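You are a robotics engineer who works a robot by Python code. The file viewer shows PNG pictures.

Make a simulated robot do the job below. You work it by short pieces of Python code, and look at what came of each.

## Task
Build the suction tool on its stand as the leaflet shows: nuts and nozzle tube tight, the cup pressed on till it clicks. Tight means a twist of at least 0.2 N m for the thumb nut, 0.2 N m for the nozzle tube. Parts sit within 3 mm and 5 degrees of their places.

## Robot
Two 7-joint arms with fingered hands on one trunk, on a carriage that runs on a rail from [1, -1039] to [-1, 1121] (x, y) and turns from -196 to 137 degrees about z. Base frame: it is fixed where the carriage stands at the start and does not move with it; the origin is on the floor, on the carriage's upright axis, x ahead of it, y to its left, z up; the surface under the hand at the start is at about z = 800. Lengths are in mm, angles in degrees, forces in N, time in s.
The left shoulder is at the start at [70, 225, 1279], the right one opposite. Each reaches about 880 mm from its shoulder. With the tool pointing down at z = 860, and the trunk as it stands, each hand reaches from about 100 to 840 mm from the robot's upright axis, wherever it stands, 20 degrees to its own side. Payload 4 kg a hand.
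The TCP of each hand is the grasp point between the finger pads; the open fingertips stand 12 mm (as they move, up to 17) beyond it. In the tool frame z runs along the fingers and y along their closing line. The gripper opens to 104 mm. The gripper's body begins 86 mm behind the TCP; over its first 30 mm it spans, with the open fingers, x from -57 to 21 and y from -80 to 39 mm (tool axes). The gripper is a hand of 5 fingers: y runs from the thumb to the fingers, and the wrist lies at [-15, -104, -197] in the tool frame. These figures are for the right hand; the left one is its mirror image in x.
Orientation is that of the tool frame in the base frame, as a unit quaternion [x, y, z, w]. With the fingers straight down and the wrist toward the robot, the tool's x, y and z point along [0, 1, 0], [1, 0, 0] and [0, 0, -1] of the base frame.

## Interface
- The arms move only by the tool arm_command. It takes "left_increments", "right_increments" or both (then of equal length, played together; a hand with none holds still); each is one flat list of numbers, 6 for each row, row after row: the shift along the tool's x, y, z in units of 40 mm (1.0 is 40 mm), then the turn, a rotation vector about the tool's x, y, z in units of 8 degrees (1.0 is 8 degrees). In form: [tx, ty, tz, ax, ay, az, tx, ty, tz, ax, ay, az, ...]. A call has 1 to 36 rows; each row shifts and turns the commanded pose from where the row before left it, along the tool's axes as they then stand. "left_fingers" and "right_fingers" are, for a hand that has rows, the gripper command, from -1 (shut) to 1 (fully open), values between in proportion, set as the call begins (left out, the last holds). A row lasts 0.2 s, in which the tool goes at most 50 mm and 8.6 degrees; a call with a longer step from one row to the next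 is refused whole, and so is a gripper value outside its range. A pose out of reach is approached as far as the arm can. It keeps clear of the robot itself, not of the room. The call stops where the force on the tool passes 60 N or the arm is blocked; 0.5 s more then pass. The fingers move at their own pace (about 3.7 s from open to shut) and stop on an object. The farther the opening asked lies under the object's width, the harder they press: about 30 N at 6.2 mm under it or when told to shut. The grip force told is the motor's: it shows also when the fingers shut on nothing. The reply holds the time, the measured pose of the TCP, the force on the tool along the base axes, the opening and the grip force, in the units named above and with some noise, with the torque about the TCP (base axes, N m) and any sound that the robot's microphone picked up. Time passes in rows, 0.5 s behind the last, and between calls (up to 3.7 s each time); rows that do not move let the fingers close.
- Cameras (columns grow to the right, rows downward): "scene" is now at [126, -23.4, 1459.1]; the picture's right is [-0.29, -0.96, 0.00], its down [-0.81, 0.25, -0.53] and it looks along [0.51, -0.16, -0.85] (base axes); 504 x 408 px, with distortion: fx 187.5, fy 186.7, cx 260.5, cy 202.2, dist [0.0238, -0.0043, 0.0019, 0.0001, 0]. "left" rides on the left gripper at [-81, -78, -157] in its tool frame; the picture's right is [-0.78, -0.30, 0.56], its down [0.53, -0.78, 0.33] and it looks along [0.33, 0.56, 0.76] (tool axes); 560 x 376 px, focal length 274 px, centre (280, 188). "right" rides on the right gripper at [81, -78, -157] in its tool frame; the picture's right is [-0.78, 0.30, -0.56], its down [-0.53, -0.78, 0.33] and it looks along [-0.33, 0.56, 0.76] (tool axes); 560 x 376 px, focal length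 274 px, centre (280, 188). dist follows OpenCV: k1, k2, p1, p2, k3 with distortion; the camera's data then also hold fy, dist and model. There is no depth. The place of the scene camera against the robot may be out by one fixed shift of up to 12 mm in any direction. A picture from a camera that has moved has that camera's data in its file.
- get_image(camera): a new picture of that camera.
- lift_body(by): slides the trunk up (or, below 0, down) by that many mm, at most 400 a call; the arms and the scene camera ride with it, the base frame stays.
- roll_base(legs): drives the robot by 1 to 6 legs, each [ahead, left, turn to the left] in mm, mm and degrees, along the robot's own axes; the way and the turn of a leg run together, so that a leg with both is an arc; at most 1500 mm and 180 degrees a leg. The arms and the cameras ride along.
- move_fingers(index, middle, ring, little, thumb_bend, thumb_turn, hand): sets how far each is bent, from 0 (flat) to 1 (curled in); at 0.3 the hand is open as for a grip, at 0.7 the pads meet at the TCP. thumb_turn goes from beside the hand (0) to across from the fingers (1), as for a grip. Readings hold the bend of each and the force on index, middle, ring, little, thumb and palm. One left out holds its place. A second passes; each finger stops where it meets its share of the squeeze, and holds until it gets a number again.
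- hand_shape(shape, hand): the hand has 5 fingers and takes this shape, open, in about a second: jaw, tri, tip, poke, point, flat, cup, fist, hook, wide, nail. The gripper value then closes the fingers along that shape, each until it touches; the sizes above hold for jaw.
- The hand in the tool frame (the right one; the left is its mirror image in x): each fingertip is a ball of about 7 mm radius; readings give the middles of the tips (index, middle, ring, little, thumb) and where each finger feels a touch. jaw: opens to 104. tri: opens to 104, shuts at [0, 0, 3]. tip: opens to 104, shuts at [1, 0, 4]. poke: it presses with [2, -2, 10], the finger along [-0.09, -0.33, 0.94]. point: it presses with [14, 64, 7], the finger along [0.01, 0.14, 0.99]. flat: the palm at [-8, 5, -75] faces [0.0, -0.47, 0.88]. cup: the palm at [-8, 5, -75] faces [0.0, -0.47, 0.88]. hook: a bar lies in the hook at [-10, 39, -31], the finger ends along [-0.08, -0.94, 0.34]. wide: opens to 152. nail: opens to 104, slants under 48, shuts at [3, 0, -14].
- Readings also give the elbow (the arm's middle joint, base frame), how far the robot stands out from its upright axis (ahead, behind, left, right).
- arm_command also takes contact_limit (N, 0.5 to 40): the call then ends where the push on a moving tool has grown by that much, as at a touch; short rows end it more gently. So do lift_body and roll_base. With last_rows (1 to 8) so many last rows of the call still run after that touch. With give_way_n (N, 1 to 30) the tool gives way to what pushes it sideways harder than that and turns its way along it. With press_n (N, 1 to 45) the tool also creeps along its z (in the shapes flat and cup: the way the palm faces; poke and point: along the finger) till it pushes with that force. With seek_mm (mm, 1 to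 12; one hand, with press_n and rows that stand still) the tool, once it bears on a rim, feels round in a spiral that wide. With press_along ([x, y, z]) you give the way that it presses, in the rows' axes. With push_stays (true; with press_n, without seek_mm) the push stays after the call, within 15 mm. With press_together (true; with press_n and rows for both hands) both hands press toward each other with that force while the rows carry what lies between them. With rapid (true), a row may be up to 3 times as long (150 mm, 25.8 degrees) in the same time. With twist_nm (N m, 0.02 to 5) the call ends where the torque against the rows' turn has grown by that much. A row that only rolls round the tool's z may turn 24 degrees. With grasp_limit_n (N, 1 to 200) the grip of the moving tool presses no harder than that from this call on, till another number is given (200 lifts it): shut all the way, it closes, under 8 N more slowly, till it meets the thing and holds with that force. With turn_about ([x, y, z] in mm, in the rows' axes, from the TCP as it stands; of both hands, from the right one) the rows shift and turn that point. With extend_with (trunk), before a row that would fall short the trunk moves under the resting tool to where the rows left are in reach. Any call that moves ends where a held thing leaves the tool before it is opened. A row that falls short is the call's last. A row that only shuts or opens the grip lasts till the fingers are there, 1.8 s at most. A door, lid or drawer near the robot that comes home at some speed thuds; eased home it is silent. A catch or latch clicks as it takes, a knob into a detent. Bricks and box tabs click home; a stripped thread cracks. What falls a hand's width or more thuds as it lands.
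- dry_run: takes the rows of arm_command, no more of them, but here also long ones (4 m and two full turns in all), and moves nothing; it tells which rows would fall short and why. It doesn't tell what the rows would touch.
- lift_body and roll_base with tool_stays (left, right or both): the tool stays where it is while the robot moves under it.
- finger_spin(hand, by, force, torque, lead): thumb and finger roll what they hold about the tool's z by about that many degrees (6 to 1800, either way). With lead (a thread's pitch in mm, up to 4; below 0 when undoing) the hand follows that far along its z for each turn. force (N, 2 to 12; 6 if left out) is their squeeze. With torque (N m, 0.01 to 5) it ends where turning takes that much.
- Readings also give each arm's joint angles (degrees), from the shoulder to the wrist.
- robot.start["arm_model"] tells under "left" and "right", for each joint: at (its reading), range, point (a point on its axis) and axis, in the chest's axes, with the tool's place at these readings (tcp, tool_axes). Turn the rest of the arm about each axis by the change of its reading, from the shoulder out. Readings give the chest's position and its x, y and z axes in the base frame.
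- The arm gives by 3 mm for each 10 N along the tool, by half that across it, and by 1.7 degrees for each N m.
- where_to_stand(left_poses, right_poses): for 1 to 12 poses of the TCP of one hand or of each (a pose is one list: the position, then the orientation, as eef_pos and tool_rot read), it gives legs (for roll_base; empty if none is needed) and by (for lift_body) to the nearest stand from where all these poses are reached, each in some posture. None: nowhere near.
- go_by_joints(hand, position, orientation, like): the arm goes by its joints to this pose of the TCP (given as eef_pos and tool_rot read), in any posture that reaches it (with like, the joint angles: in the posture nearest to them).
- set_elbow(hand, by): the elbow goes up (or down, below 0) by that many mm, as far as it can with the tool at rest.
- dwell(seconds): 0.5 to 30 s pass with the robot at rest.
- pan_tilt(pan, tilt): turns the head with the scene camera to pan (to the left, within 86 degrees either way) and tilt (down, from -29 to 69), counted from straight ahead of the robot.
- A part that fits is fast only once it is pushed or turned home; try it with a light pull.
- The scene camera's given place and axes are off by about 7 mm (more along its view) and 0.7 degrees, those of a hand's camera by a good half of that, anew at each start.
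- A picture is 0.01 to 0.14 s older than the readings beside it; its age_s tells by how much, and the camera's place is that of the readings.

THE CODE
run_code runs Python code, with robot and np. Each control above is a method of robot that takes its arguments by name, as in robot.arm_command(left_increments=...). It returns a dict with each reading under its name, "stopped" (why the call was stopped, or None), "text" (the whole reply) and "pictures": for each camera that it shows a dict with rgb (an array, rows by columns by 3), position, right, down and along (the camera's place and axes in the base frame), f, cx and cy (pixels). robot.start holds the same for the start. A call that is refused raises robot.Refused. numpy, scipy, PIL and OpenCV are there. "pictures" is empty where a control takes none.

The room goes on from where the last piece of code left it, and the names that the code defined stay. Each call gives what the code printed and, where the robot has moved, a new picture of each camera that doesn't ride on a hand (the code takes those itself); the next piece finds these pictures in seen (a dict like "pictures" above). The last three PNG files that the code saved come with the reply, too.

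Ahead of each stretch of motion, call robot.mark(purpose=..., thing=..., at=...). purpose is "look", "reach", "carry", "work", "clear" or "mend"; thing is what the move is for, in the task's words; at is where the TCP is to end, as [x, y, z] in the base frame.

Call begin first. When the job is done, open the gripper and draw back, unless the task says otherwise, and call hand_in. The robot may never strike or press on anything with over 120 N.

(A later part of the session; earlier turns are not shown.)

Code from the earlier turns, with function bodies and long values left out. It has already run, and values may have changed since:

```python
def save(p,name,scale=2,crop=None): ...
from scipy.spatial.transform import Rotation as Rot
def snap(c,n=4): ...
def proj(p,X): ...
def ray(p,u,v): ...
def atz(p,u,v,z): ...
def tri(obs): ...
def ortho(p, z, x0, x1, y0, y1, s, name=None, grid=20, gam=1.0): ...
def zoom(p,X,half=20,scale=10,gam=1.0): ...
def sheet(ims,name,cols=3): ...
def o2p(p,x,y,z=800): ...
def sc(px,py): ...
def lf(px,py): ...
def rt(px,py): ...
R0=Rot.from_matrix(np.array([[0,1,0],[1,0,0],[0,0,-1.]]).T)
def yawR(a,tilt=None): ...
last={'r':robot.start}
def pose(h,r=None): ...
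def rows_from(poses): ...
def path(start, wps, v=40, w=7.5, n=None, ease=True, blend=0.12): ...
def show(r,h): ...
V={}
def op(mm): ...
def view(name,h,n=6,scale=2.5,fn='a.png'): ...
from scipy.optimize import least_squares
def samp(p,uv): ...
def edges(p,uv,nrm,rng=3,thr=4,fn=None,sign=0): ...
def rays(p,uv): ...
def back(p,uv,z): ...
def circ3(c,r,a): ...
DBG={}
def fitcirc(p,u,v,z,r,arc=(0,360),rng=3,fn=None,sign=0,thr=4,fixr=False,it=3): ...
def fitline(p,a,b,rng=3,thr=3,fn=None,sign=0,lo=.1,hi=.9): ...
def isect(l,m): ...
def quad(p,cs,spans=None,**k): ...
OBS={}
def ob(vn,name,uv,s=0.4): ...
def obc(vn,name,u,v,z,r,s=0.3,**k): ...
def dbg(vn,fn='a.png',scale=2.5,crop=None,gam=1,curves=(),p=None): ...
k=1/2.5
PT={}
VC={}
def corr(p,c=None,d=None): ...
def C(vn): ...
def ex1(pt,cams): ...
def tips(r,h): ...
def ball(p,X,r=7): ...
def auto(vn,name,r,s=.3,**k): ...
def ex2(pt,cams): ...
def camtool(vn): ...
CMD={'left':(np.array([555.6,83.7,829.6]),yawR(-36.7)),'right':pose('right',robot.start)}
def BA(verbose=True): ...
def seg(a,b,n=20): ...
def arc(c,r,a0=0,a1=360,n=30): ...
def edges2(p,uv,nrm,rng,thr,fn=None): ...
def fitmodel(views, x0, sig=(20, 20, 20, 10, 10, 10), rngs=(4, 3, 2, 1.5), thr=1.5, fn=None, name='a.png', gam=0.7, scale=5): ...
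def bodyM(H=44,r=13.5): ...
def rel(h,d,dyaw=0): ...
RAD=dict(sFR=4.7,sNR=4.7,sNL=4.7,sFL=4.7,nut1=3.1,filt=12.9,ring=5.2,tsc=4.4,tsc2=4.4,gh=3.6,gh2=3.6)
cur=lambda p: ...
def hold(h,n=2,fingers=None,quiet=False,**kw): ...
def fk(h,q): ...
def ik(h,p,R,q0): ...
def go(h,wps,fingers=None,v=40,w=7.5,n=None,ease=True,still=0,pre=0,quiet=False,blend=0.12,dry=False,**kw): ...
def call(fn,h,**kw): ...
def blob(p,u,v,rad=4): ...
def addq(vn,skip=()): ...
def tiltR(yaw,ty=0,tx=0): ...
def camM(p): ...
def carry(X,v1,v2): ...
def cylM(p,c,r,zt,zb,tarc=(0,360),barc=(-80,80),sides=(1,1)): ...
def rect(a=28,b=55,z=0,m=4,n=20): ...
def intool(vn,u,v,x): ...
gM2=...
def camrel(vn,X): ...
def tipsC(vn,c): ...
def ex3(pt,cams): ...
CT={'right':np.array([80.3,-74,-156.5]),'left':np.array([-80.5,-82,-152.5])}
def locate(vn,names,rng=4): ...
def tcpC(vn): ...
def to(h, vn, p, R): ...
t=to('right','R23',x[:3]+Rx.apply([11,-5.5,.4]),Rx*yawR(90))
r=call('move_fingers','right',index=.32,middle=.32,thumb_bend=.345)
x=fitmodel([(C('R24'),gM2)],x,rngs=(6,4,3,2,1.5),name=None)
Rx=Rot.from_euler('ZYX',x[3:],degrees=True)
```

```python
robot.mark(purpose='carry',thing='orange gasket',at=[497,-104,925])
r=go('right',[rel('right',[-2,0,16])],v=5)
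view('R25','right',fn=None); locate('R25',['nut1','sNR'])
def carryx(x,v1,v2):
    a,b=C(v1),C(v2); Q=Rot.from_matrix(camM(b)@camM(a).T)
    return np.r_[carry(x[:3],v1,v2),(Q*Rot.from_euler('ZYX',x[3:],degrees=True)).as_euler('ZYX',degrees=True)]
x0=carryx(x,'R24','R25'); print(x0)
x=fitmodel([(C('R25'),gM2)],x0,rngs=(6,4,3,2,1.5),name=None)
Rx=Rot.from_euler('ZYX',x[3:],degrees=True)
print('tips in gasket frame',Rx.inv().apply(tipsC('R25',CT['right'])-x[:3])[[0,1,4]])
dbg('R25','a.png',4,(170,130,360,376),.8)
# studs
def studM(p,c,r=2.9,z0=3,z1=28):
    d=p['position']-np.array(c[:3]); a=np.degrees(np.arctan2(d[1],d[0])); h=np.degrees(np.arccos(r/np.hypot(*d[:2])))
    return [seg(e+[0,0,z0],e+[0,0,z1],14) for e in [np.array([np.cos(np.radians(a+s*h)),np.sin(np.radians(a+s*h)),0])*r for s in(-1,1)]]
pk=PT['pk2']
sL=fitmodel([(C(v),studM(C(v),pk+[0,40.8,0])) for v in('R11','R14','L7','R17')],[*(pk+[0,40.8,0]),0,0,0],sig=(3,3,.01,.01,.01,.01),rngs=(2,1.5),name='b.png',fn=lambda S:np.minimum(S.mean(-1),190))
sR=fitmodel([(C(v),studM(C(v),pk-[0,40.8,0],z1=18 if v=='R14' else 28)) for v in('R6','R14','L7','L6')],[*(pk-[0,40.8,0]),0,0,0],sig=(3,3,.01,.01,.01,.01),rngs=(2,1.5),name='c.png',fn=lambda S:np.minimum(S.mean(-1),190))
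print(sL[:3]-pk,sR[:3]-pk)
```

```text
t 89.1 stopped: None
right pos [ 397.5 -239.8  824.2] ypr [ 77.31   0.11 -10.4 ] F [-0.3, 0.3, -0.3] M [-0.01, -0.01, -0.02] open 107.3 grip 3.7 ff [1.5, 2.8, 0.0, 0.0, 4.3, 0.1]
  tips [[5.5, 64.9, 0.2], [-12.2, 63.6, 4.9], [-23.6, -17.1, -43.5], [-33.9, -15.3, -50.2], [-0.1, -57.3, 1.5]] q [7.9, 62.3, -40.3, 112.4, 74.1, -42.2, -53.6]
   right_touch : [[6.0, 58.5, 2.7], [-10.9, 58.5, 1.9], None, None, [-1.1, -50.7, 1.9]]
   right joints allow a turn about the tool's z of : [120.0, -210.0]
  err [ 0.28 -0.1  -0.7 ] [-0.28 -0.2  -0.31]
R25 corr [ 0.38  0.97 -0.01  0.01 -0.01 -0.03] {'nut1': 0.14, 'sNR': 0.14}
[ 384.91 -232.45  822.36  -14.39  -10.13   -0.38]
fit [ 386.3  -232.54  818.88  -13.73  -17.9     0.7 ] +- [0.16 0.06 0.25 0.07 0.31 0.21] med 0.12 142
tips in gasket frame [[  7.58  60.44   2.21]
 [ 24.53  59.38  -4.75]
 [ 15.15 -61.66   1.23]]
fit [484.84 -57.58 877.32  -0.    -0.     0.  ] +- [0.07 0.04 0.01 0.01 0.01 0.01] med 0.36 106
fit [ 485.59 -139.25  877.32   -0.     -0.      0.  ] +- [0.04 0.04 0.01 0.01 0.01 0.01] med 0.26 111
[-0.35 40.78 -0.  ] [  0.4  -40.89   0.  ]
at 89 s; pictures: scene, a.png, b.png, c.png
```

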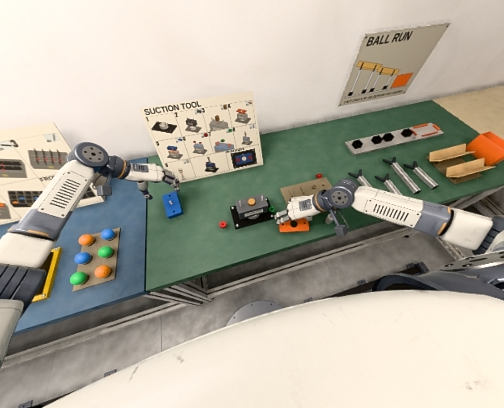

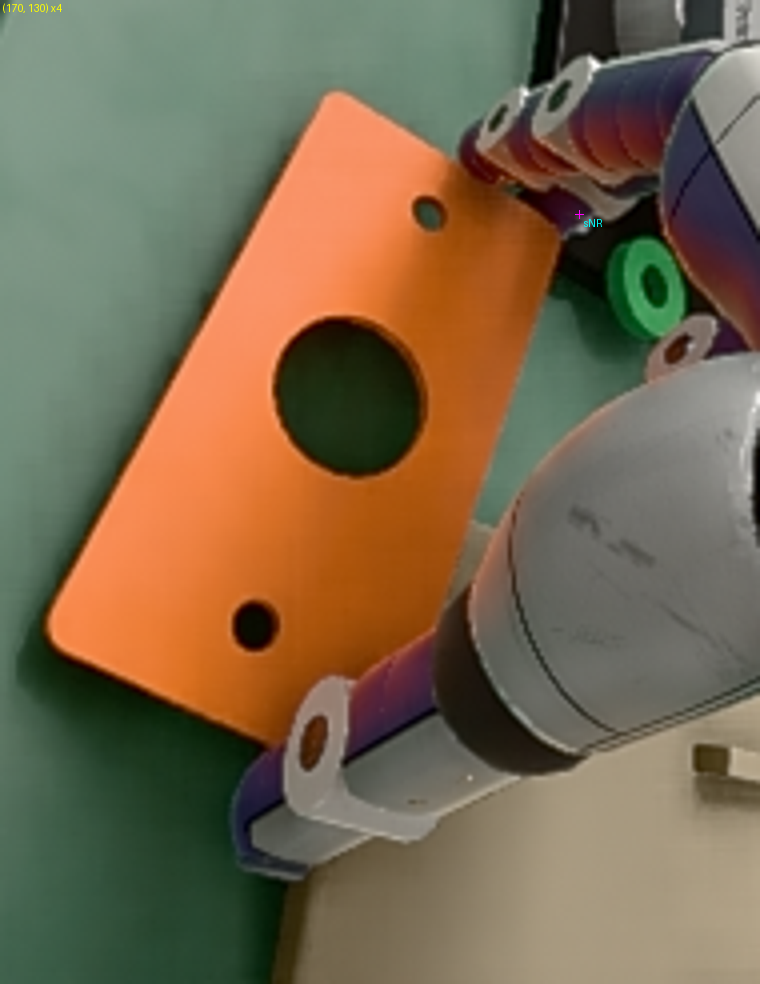

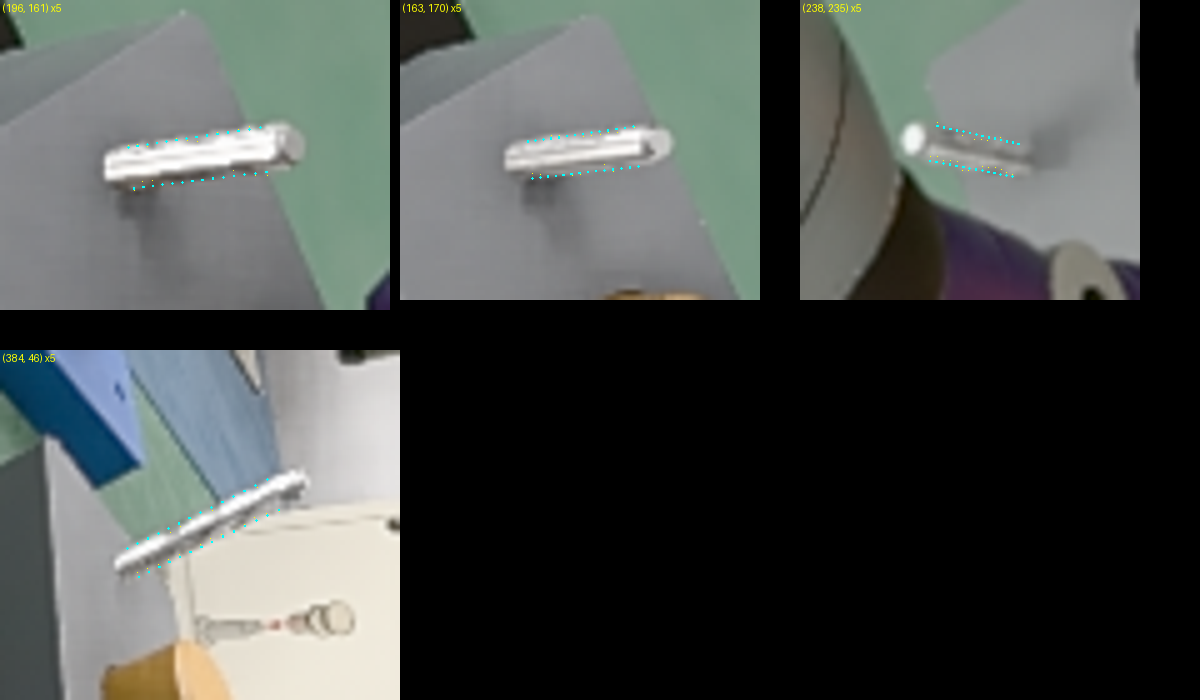

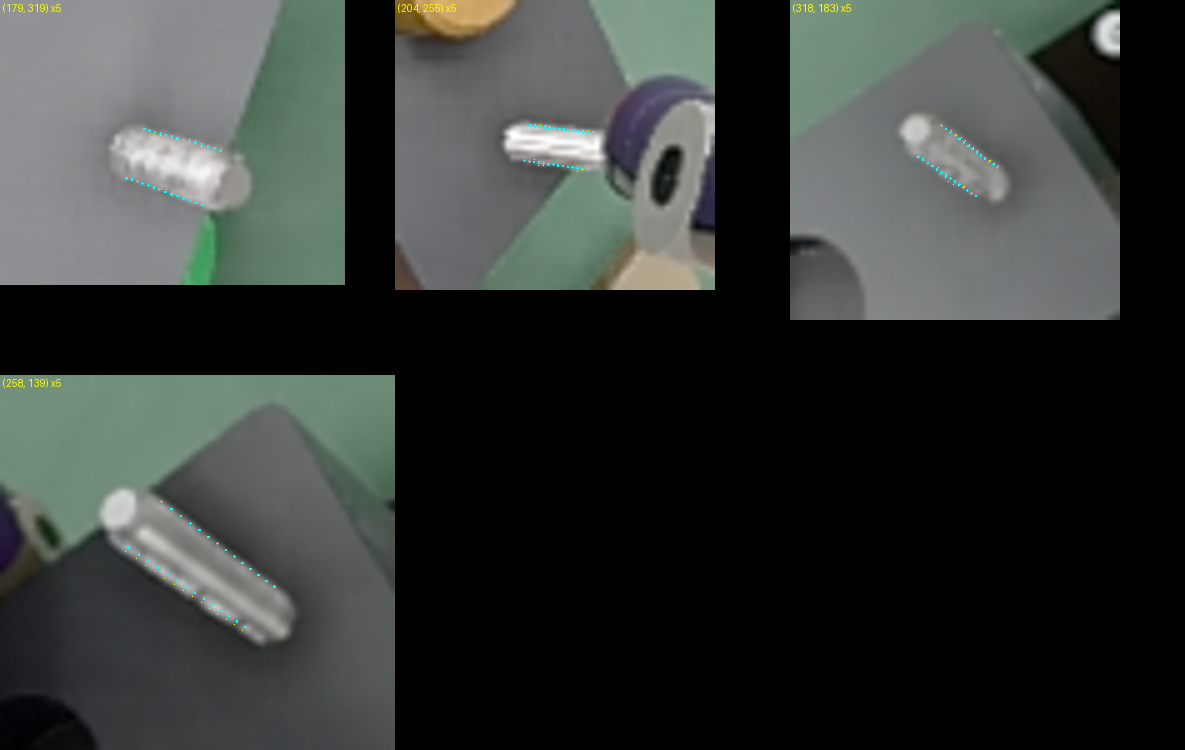

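```python
r=robot.dwell(seconds=1.5); last['r']=r; show(r,'right')
view('R26','right',fn=None); locate('R26',['nut1']); OBS.pop(('R25','sNR'))
x0=carryx(x,'R25','R26'); print(x0)
x=fitmodel([(C('R26'),gM2)],x0,rngs=(6,4,3,2,1.5),name=None)
Rx=Rot.from_euler('ZYX',x[3:],degrees=True)
print('tips in gasket frame',Rx.inv().apply(tipsC('R26',CT['right'])-x[:3])[[0,1,4]])
sheet([dbg(v,None,3.5,(170,130,360,376),.8) for v in ('R25','R26')],'a.png')
```

```text
t 90.6 stopped: None
right pos [ 397.3 -239.9  823.8] ypr [ 77.42   0.14 -10.29] F [-0.7, -1.2, -0.5] M [-0.02, 0.02, -0.04] open 107.3 grip 4.9 ff [1.5, 2.8, 0.1, 0.0, 4.3, 0.1]
  tips [[5.5, 64.9, 0.2], [-12.2, 63.6, 4.9], [-23.6, -17.1, -43.5], [-33.9, -15.3, -50.2], [-0.1, -57.3, 1.5]] q [7.9, 62.3, -40.3, 112.3, 74.1, -42.1, -53.7]
   left_mean force : [0.08, -0.12, 0.13]
   right_mean force : [-0.13, -0.08, -0.24]
   right_touch : [[7.0, 59.3, 1.9], [-11.6, 58.7, 2.4], None, None, [-1.1, -51.6, 2.4]]
R26 corr [ 0.17  0.14  0.5   0.03 -0.02 -0.  ] {'nut1': 0.04}
[ 385.97 -233.41  819.1   -13.7   -17.91    0.7 ]
fit [ 385.95 -233.39  819.08  -13.68  -17.98    0.71] +- [0.16 0.06 0.25 0.07 0.31 0.21] med 0.12 142
tips in gasket frame [[  7.1   60.49   2.1 ]
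 [ 24.03  59.45  -4.92]
 [ 14.79 -61.6    1.12]]
at 91 s; pictures: scene, a.png
```

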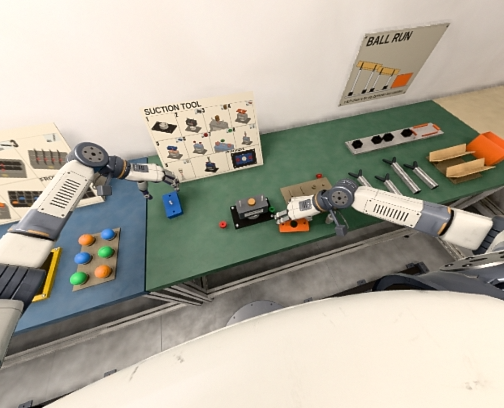

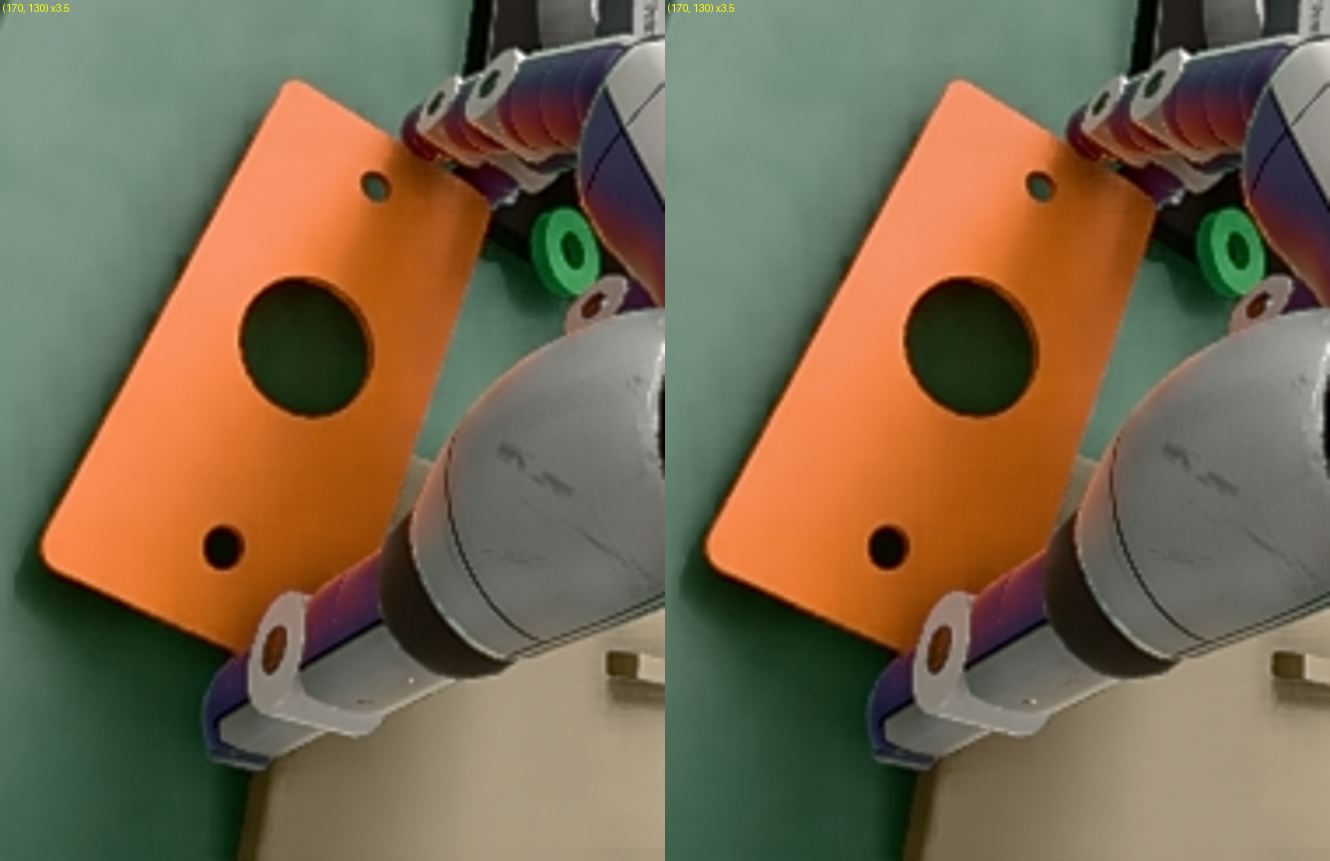

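```python
def objto(h,vn,x,xt):
    # command that takes a held thing from pose x (as seen in vn) to pose xt
    a,A=tcpC(vn); Q=Rot.from_euler('ZYX',xt[3:],degrees=True)*Rot.from_euler('ZYX',x[3:],degrees=True).inv()
    return to(h,vn,np.array(xt[:3])+Q.apply(a-x[:3]),Q*A)
AX=(sL[:3]+sR[:3])/2; AY=np.degrees(np.arctan2(-(sL[0]-sR[0]),sL[1]-sR[1])); print(AX,AY)
w=[objto('right','R26',x,[390,-225,895,-8,-8,0]),objto('right','R26',x,[425,-175,935,-2,0,0]),objto('right','R26',x,[*AX[:2],935,AY,0,0]),objto('right','R26',x,[*AX[:2],920,AY,0,0])]
go('right',w,v=16,dry=True)
r=go('right',w,v=16,still=2)
view('R27','right')
```

```text
[485.21 -98.42 877.32] 0.5280021546716346
19 every row is in reach
right fingertips at the last pose, as now bent (base frame): [[492.0, -38.0, 922.0], [510.0, -38.0, 914.0], [530.0, -119.0, 960.0], [541.0, -116.0, 966.0], [501.0, -160.0, 919.0]]
t 92.7 stopped: stopped in row 9 (right hand): the held thing left the tool; the commanded pose is now the measured one
right pos [ 424.3 -201.4  918.6] ypr [86.48  0.82  4.33] F [0.0, -1.1, 0.1] M [-0.03, -0.01, 0.02] open 101.5 grip 0.0 ff [0.1, 0.0, 0.0, 0.1, 0.1, 0.1]
  tips [[6.1, 61.6, 1.3], [-12.0, 59.3, 5.6], [-23.6, -17.1, -43.5], [-33.9, -15.3, -50.2], [-1.2, -54.3, 2.5]] q [29.5, 54.2, -41.4, 108.5, 88.9, -72.7, -49.9]
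   right joints allow a turn about the tool's z of : [120.0, -150.0]
   stopped in row 9 (right hand) : the held thing left the tool; the commanded pose is now the measured one
  err [-74.9  -99.66  -3.12] [-0.69 -3.5  -5.22]
at 93 s; pictures: scene, a.png
```

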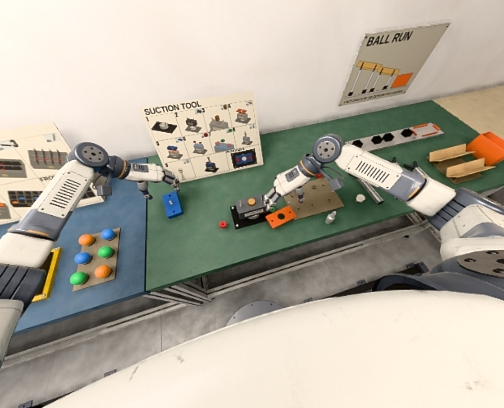

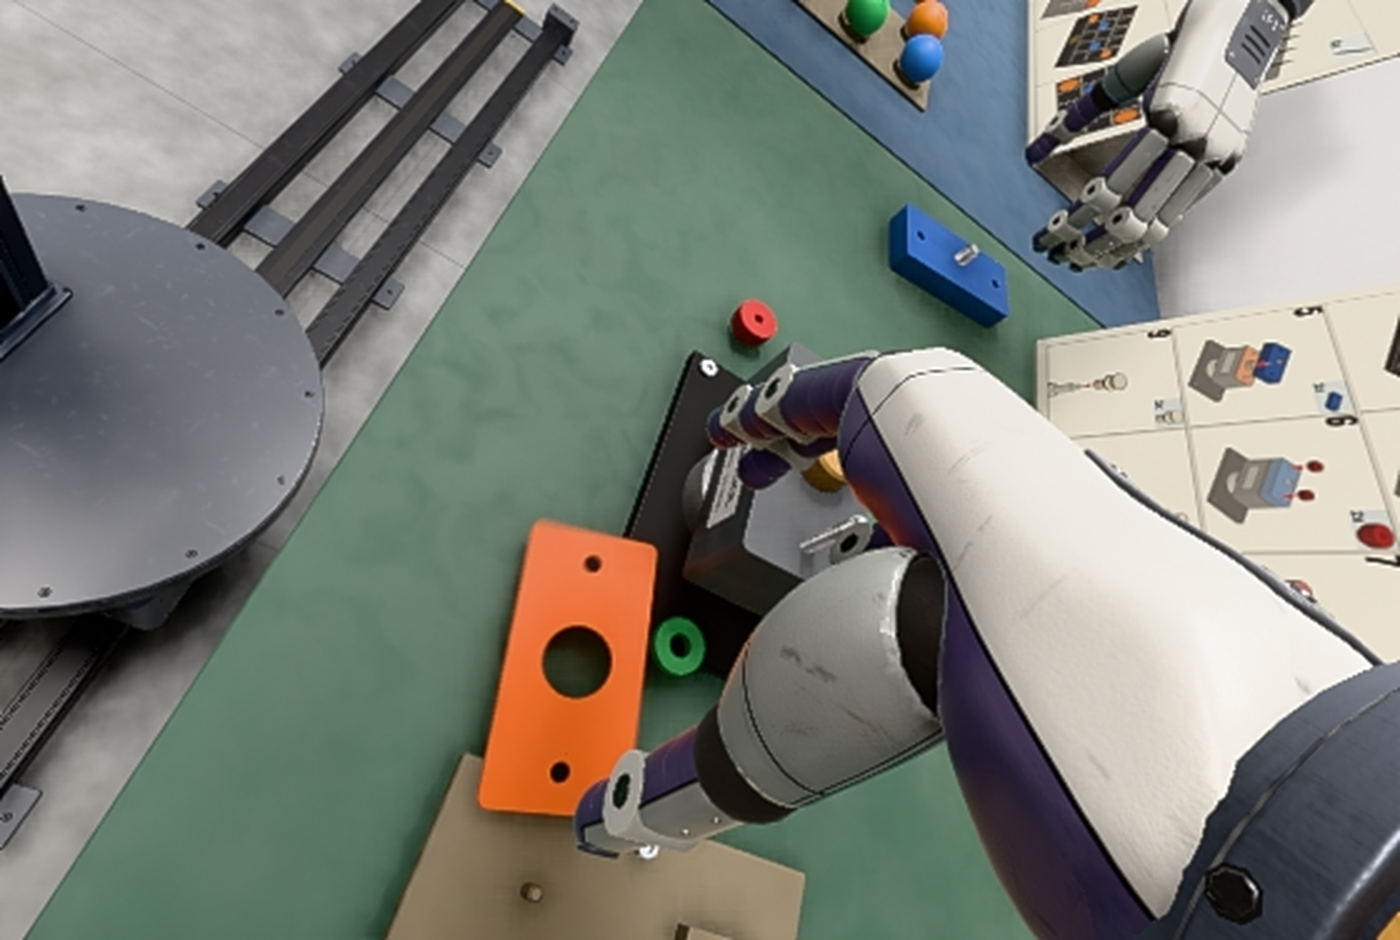

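```python
print([l for l in last['r']['text'].split('\n') if 'sound' in l or 'heard' in l])
view('R28','right',fn=None); RAD['sNL']=4.7
locate('R28',['nut1','sNL','ring','bh'])
c=back(C('R28'),[577*k,661*k],812)[0]; a=back(C('R28'),[[593*k,564*k],[560*k,772*k]],812); print(c,a)
yw=np.degrees(np.arctan2(-(a[0]-a[1])[0],(a[0]-a[1])[1]))
gM3=[seg([28,-28,0],[28,51,0]),seg([-28,-51,0],[-28,51,0]),seg([-24,-55,0],[5,-55,0]),seg([-24,55,0],[24,55,0]),arc([0,40.8,0],3.6,n=16),arc([0,-40.8,0],3.6,n=16),arc([0,0,0],14.6)]
xg=fitmodel([(C('R28'),gM3)],[*c,yw,0,0],rngs=(5,3,2,1.5),scale=6)
Rgk=Rot.from_euler('ZYX',xg[3:],degrees=True)
for s in ([28,55],[28,-55],[-28,-55],[-28,55],[28,0],[-28,0]): print(s,xg[:3]+Rgk.apply([*s,0]))
print('ring in gasket frame',Rgk.inv().apply(PT['ring']-xg[:3]))
ortho(C('R28'),812,370,520,-290,-130,5,'b.png',grid=10,gam=.7)
```

```text
[]
R28 corr [ 0.39 -0.32  0.55  0.04 -0.05  0.04] {'nut1': 0.07, 'sNL': 0.1, 'ring': 0.06, 'bh': 0.17}
[ 432.2  -198.74  812.  ] [[ 424.04 -158.13  812.  ]
 [ 440.84 -239.16  812.  ]]
fit [ 431.49 -199.38  814.93   12.07   -8.68    0.37] +- [0.17 0.07 0.52 0.13 0.59 0.57] med 0.13 142
[28, 55] [ 447.01 -139.82  819.51]
[28, -55] [ 470.11 -247.36  818.81]
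[-28, -55] [ 415.98 -258.94  810.36]
[-28, 55] [ 392.87 -151.4   811.06]
[28, 0] [ 458.56 -193.59  819.16]
[-28, 0] [ 404.43 -205.17  810.71]
ring in gasket frame [45.28 14.2  -7.02]
at 94 s; pictures: a.png, b.png
```

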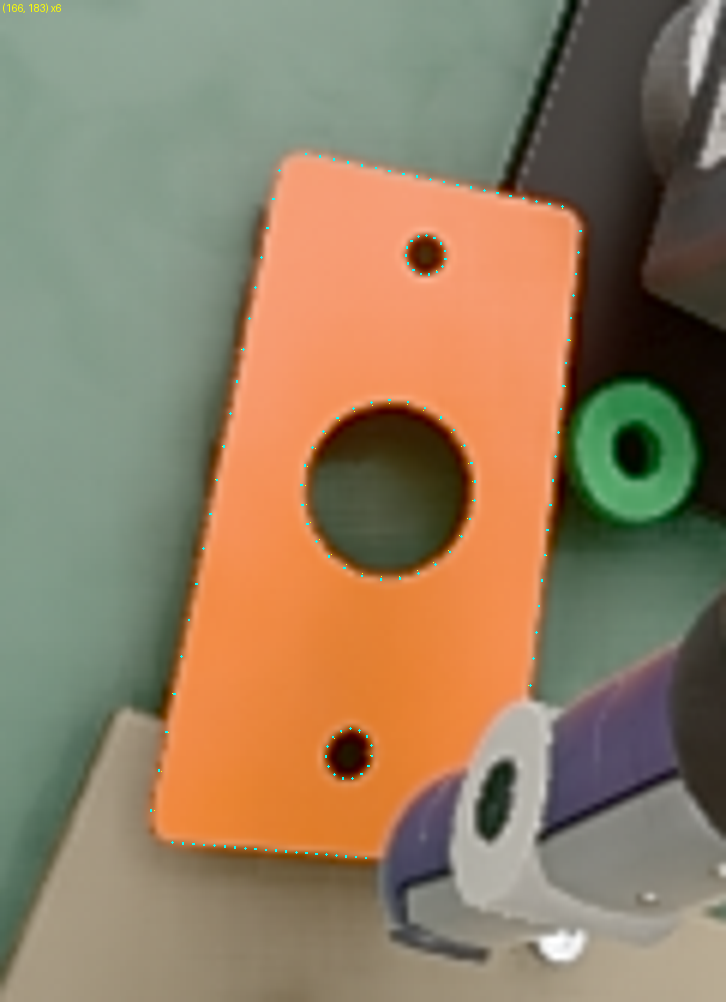

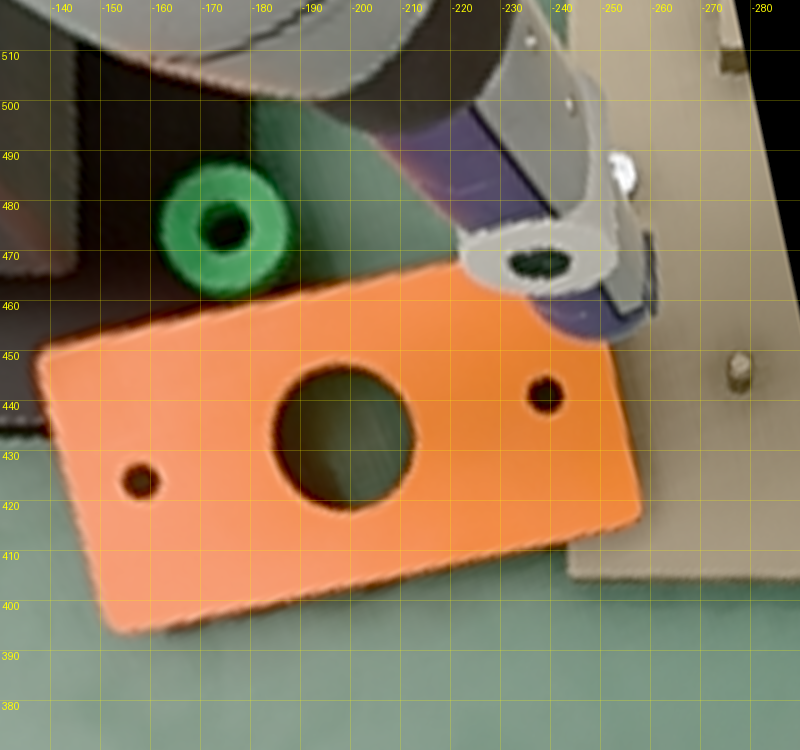

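```python
print('thumb joint',intool('R3',257.5,294,8),'index DIP',intool('R3',279.5,183,15))
Rh=Rot.from_euler('ZYX',[xg[3],xg[4]+2.2,xg[5]],degrees=True)*R0
thumb=xg[:3]+Rgk.apply([-33.5,-14,-1.8]); tg=thumb-Rh.apply([0,-34.5,3.1]); print(thumb,tg)
robot.mark(purpose='mend',thing='orange gasket',at=list(tg))
w=[([425,-215,905],tiltR(45,2)),(tg+[0,0,25],Rh)]
go('right',w,dry=True)
r=call('hand_shape','right',shape='tri')
r=go('right',w,fingers=op(66),still=1,grasp_limit_n=10)
view('R29','right')
locate('R29',['nut1','sNL','ring','tsc','sFR'])
```

```text
thumb joint [  8.   -38.58 -12.93] index DIP [15.   43.79 -0.81]
[ 402.31 -219.92  808.01] [ 435.5  -212.85  814.98]
13 every row is in reach
right fingertips at the last pose, as now bent (base frame): [[494.0, -196.0, 847.0], [495.0, -214.0, 842.0], [418.0, -243.0, 882.0], [422.0, -252.0, 889.0], [383.0, -226.0, 832.0]]
t 95.2 stopped: None
right pos [ 424.1 -201.6  918.8] ypr [86.47  0.81  4.1 ] F [0.7, -0.3, -0.3] M [0.0, -0.02, 0.03] open 102.3 grip 0.1 ff [0.0, 0.0, 0.0, 0.1, 0.0, 0.0]
  tips [[7.6, 56.9, 3.1], [-9.0, 59.0, 3.7], [-25.0, -8.5, -52.7], [-36.7, -10.2, -59.7], [-0.3, -58.8, 1.6]] q [29.5, 54.2, -41.4, 108.6, 88.9, -72.6, -49.9]
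t 98.2 stopped: None
right pos [ 436.  -214.9  840.9] ypr [12.17 -6.57  0.44] F [-0.1, 0.2, 0.7] M [-0.02, 0.01, 0.0] open 65.3 grip 0.1 ff [0.1, 0.0, 0.0, 0.1, 0.1, 0.0]
  tips [[9.2, 40.2, 4.4], [-9.0, 40.4, 4.2], [-25.6, -6.9, -54.7], [-36.5, -8.5, -62.4], [0.0, -40.4, 3.2]] q [-5.3, 44.8, -27.7, 122.1, 11.7, -54.2, 36.3]
   right joints allow a turn about the tool's z of : [110.0, -260.0]
  err [ 0.5  -2.05  0.92] [ 0.09 -0.07  0.11]
R29 corr [ 0.17  0.05 -0.38 -0.06 -0.04  0.09] {'sNL': 0.22, 'ring': 0.07, 'tsc': 0.16, 'sFR': 0.41}
at 98 s; pictures: scene, a.png
```

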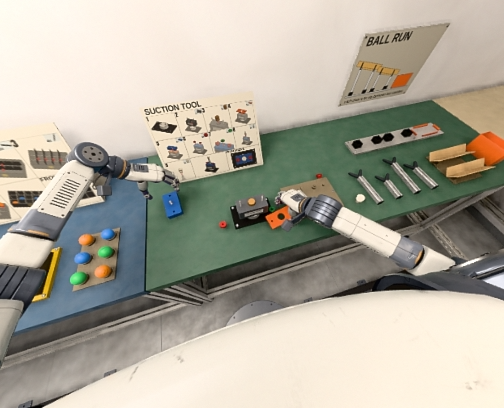

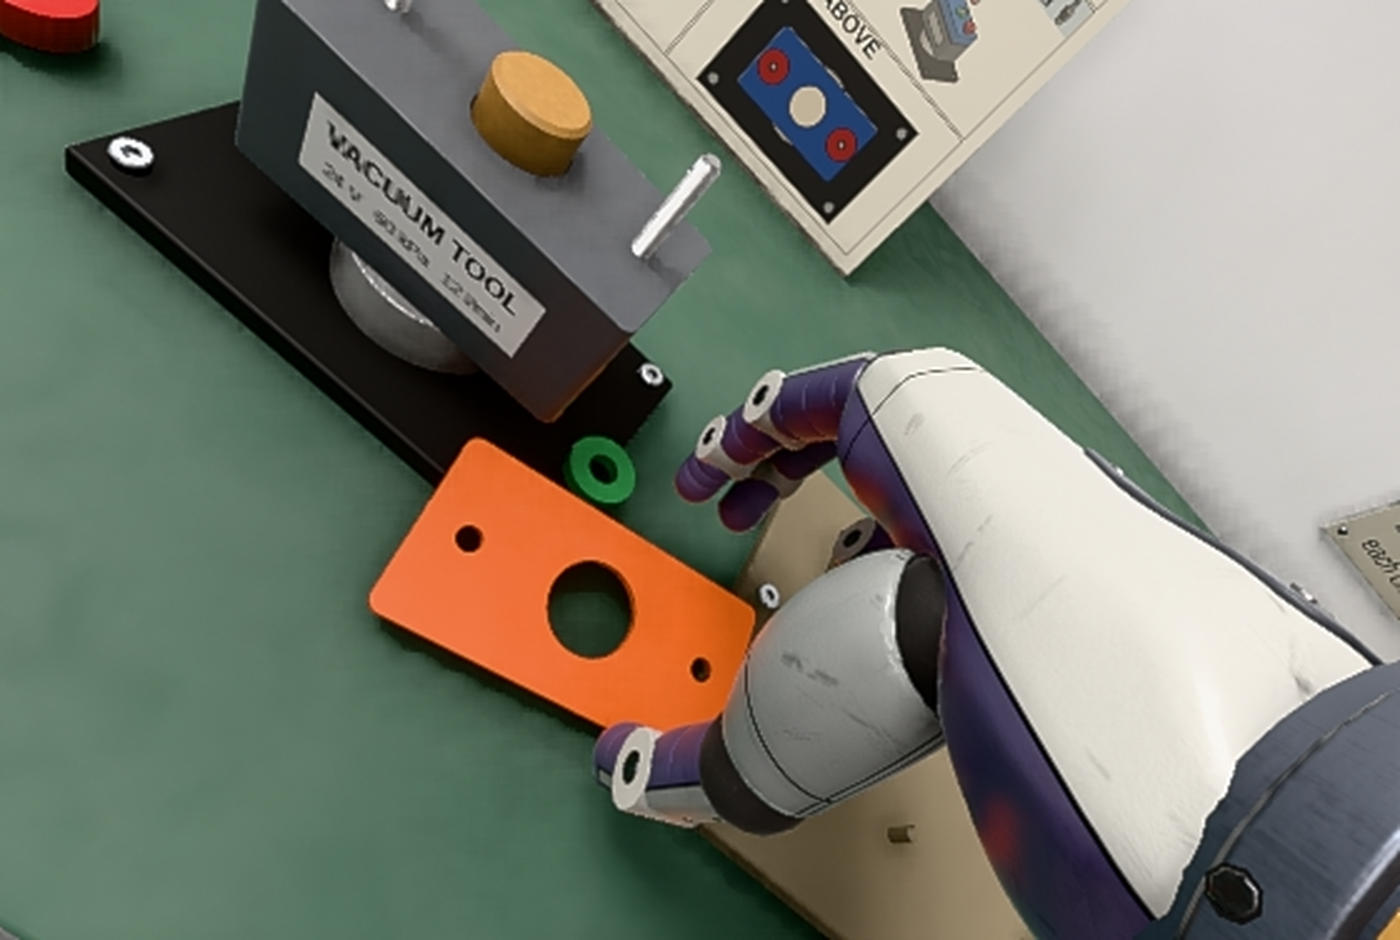

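```python
addq('R29'); locate('R29',['sNL','ring','tsc','sFR'])
gM4=[seg([28,-50,0],[28,51,0]),seg([-28,-15,0],[-28,51,0]),seg([-24,55,0],[24,55,0]),arc([0,40.8,0],3.6,n=16),arc([0,-40.8,0],3.6,n=16),arc([0,0,0],14.6)]
xg=fitmodel([(C('R28'),gM3),(C('R29'),gM4)],xg,rngs=(3,2,1.5),scale=4,name='b.png')
Rgk=Rot.from_euler('ZYX',xg[3:],degrees=True)
Rh=Rot.from_euler('ZYX',[xg[3],xg[4]-.7,xg[5]],degrees=True)*R0
thumb=xg[:3]+Rgk.apply([-34,-13.5,-2.4]); tg=thumb-Rh.apply([0,-34.5,3.0]); print(thumb,tg)
t=to('right','R29',tg,Rh)
r=go('right',[(t[0]+[0,0,15],t[1]),t],v=6,contact_limit=3)
view('R30','right',fn=None); locate('R30',['sNL','ring','sFR'])
x=fitmodel([(C('R30'),gM4[1:])],xg,sig=(3,3,.01,.01,.01,.01),rngs=(3,2,1.5),name=None)
print('tips in gasket frame',Rgk.inv().apply(tipsC('R30',CT['right'])-xg[:3])[[0,1,4]])
print('by readings',Rgk.inv().apply(tips(r,'right')-xg[:3])[[0,1,4]])
dbg('R30','a.png',4,(140,140,340,350),.8,[ball(C('R30'),X,6) for X in tipsC('R30',CT['right'])[[0,1,4]]])
```

```text
R29 corr [ 0.3   0.09 -0.32 -0.06 -0.    0.08] {'q1': 0.01, 'q2': 0.05, 'q3': 0.05, 'sNL': 0.22, 'ring': 0.07, 'tsc': 0.15, 'sFR': 0.44}
fit [ 431.55 -199.28  814.83   12.1    -8.44    0.23] +- [0.06 0.03 0.12 0.06 0.24 0.15] med 0.13 264
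[ 401.85 -219.45  807.41] [ 434.69 -212.42  815.86]
t 100.4 stopped: stopped in row 7 (right hand): the force on the tool changed by as much as was asked; the commanded pose now lies on the row's line, as far along as the tool got
right pos [ 434.3 -211.9  818.1] ypr [12.19 -8.76  0.29] F [1.3, -0.2, -0.3] M [-0.01, 0.02, 0.01] open 65.4 grip 0.1 ff [0.1, 0.0, 0.0, 0.0, 0.3, 0.0]
  tips [[9.2, 40.2, 4.4], [-9.0, 40.4, 4.2], [-25.6, -6.9, -54.7], [-36.5, -8.5, -62.4], [0.0, -40.4, 3.2]] q [-8.1, 42.7, -27.8, 119.0, 6.7, -48.5, 36.8]
   right_touch : [None, None, None, None, [4.1, -46.2, 12.6]]
   right joints allow a turn about the tool's z of : [90.0, -270.0]
   stopped in row 7 (right hand) : the force on the tool changed by as much as was asked; the commanded pose now lies on the row's line, as far along as the tool got
  err [-1.09 -0.28  4.27] [0.06 0.31 0.21]
R30 corr [-0.24  0.3   0.61 -0.06 -0.06  0.08] {'sNL': 0.15, 'ring': 0.05, 'sFR': 0.27}
fit [ 431.52 -199.22  814.83   12.1    -8.44    0.23] +- [0.04 0.04 0.01 0.01 0.01 0.01] med 0.24 101
tips in gasket frame [[ 39.59  -3.09  -0.5 ]
 [ 39.81 -21.29  -0.32]
 [-41.   -12.42   0.24]]
by readings [[ 40.73  -3.63  -0.89]
 [ 40.96 -21.83  -0.71]
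 [-39.86 -12.96  -0.15]]
at 100 s; pictures: scene, b.png, a.png
```

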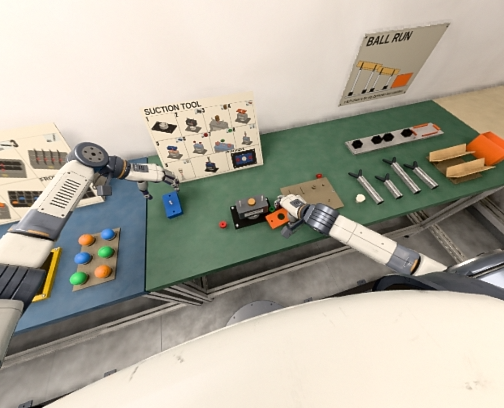

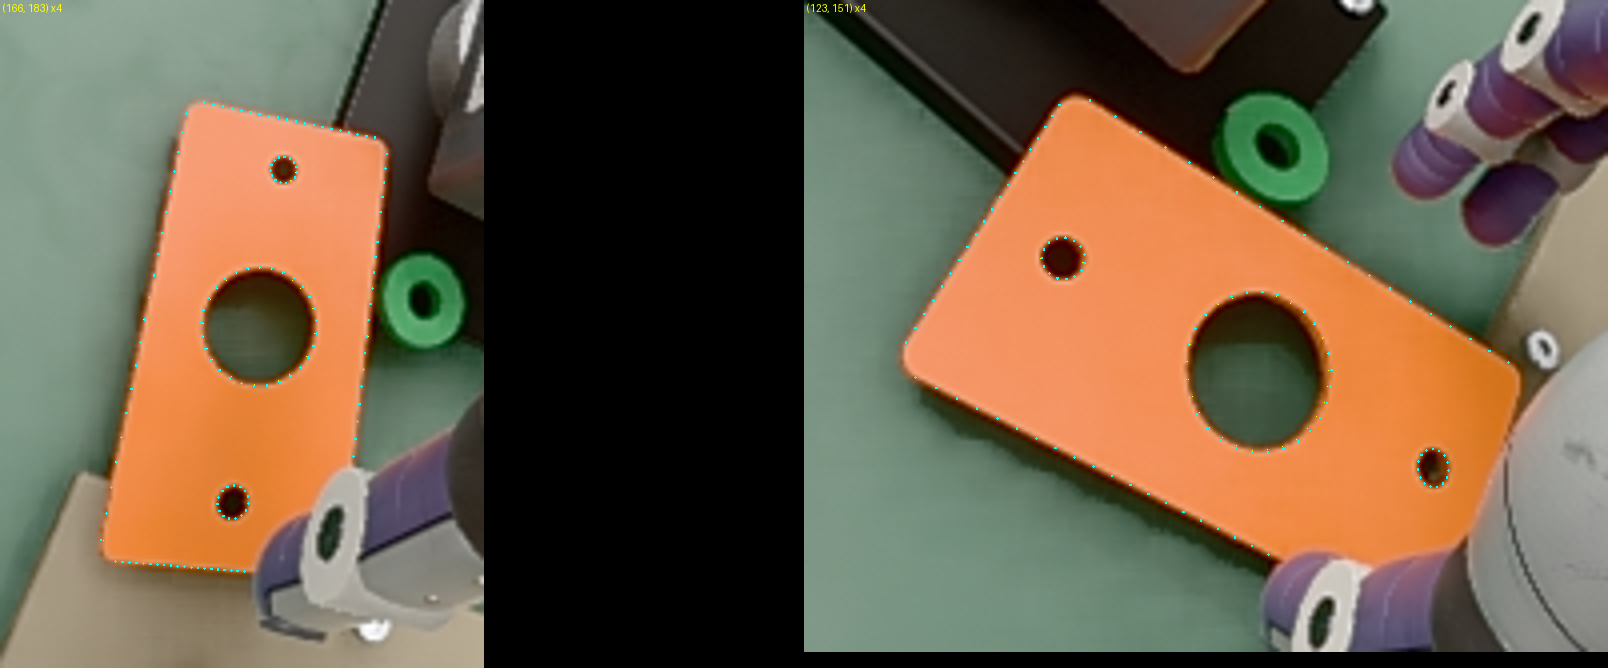

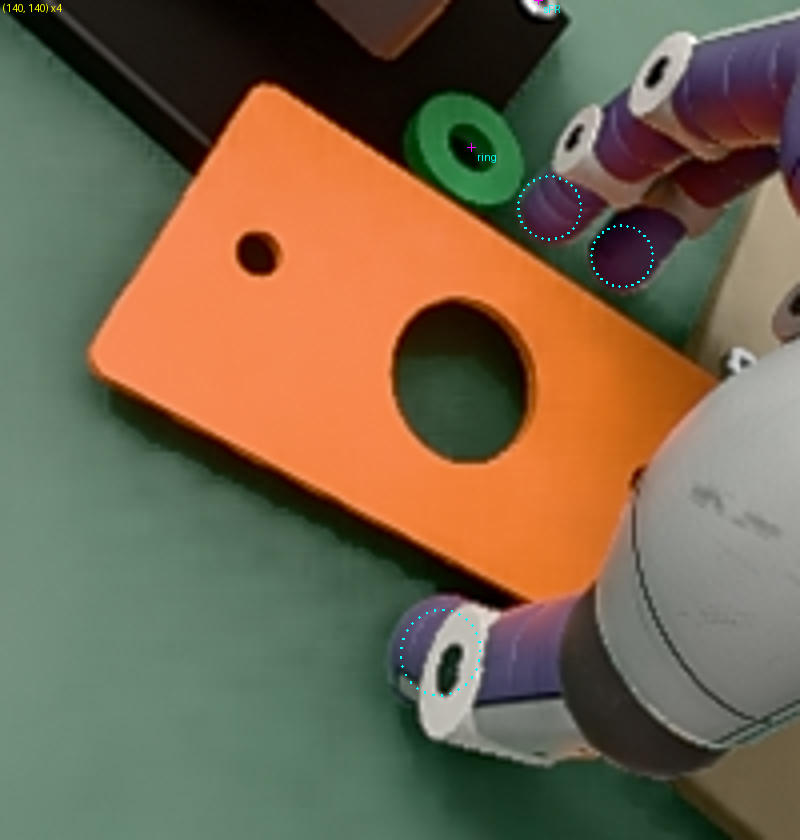

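```python
def about(h,pt,rv,d=(0,0,0)):
    # turn the commanded pose about a base-frame point (rotation vector in degrees, base axes)
    Q=Rot.from_rotvec(np.radians(rv)); a=pose(h)[0]
    return (CMD[h][0]+(np.array(pt)+Q.apply(a-pt)-a)+np.array(d),Q*CMD[h][1])
th=tips(last['r'],'right')[4]
r=go('right',[about('right',th,Rgk.apply([0,1.2,0]),[0.5,0,-.5])],n=2,ease=False,fingers=op(58))
r=hold('right',2,fingers=-1,grasp_limit_n=10)
view('R31','right',fn=None); locate('R31',['sNL','ring','sFR'])
gM5=[seg([28,5,0],[28,51,0]),seg([28,-48,0],[28,-32,0],8)]+gM4[1:4]+gM4[5:]
x=fitmodel([(C('R31'),gM5)],xg,rngs=(4,3,2,1.5),name=None);Rx=Rot.from_euler('ZYX',x[3:],degrees=True)
print('tips in gasket frame',Rx.inv().apply(tipsC('R31',CT['right'])-x[:3])[[0,1,4]])
dbg('R31','a.png',4,(140,140,340,350),.8,[ball(C('R31'),X,6) for X in tipsC('R31',CT['right'])[[0,1,4]]])
```

```text
t 101.2 stopped: None
right pos [ 435.1 -212.7  816.7] ypr [12.12 -8.08  0.04] F [0.2, 0.4, 0.4] M [0.02, 0.05, 0.01] open 55.9 grip 0.1 ff [0.0, 0.0, 0.1, 0.0, 0.6, 0.0]
  tips [[9.5, 35.9, 4.3], [-9.4, 36.5, 4.4], [-25.2, -6.7, -56.1], [-36.3, -7.2, -63.0], [0.1, -34.8, 3.3]] q [-7.3, 42.7, -28.1, 118.6, 7.3, -49.3, 36.4]
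   right_touch : [None, None, None, None, [3.7, -40.3, 12.5]]
   right joints allow a turn about the tool's z of : [90.0, -270.0]
  err [ 0.12 -0.84 -0.07] [-0.13 -0.56 -0.11]
t 102.8 stopped: None
right pos [ 435.  -212.8  816.3] ypr [12.12 -8.    0.13] F [-0.7, -0.5, 1.5] M [0.0, 0.05, 0.01] open 50.8 grip 10.3 ff [4.8, 5.0, 0.1, 0.0, 11.2, 0.0]
  tips [[8.0, 32.7, 4.2], [-8.9, 31.5, 2.6], [-25.3, -6.6, -62.9], [-35.8, -5.9, -68.1], [0.1, -34.8, 3.3]] q [-7.3, 42.6, -28.2, 118.6, 7.4, -49.3, 36.4]
   left_mean force : [0.1, -0.2, 0.0]
   right_mean force : [-0.37, -0.26, 2.05]
   right_touch : [[9.6, 26.4, 3.6], [-9.2, 26.5, 3.3], None, None, [1.6, -30.9, 4.6]]
   right joints allow a turn about the tool's z of : [90.0, -270.0]
R31 corr [ 0.03 -0.26 -0.95 -0.1  -0.03  0.06] {'sNL': 0.19, 'ring': 0.1, 'sFR': 0.27}
fit [ 431.63 -199.13  814.13   12.1    -8.68    0.29] +- [0.19 0.05 0.31 0.15 0.33 0.26] med 0.13 114
tips in gasket frame [[ 32.78  -5.35  -1.5 ]
 [ 31.6  -22.25   0.16]
 [-34.71 -13.26   0.22]]
at 103 s; pictures: scene, a.png
```

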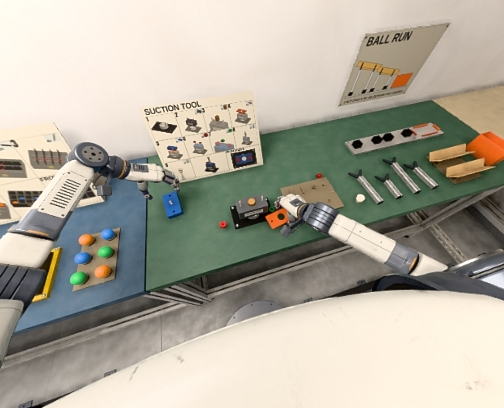

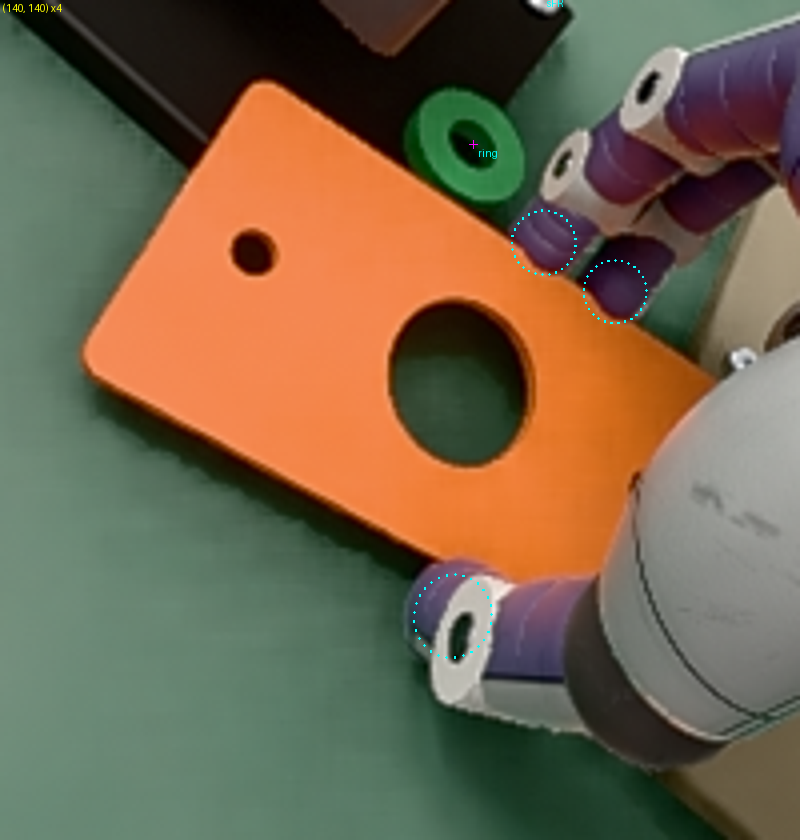

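```python
robot.mark(purpose='carry',thing='orange gasket',at=[485,-112,923])
r=go('right',[rel('right',[-3,0,16])],v=5,still=1)
view('R32','right',fn=None); locate('R32',['sNL','ring','sFR'])
x0=carryx(x,'R31','R32'); print(x0)
x=fitmodel([(C('R32'),gM5)],x0,rngs=(5,3,2,1.5),name='a.png',scale=4);Rx=Rot.from_euler('ZYX',x[3:],degrees=True)
print('tips in gasket frame',Rx.inv().apply(tipsC('R32',CT['right'])-x[:3])[[0,1,4]])
```

```text
t 104.4 stopped: None
right pos [ 433.3 -211.5  832. ] ypr [12.12 -8.08  0.04] F [0.6, -0.5, -0.8] M [-0.02, -0.01, -0.01] open 50.8 grip 9.7 ff [4.7, 4.9, 0.0, 0.0, 9.6, 0.0]
  tips [[8.0, 32.7, 4.2], [-8.9, 31.5, 2.6], [-24.8, -5.2, -65.3], [-38.1, -5.8, -70.7], [0.1, -34.8, 3.3]] q [-7.4, 43.6, -27.4, 121.4, 8.3, -51.5, 36.6]
   right_touch : [[9.5, 27.2, 4.4], [-8.8, 26.8, 3.7], None, None, [0.1, -28.8, 3.1]]
   right joints allow a turn about the tool's z of : [100.0, -270.0]
  err [ 1.32  0.36 -0.77] [-0.13 -0.56 -0.11]
R32 corr [-0.18  0.9  -0.11 -0.02 -0.04  0.06] {'sNL': 0.11, 'ring': 0.21, 'sFR': 0.33}
[ 429.26 -198.58  829.73   12.08   -8.82    0.28]
fit [ 429.12 -198.59  829.71   12.09   -8.55   -0.25] +- [0.2  0.05 0.33 0.15 0.35 0.27] med 0.13 114
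tips in gasket frame [[ 32.76  -5.51  -1.43]
 [ 31.58 -22.42   0.09]
 [-34.72 -13.45  -0.01]]
at 104 s; pictures: scene, a.png
```

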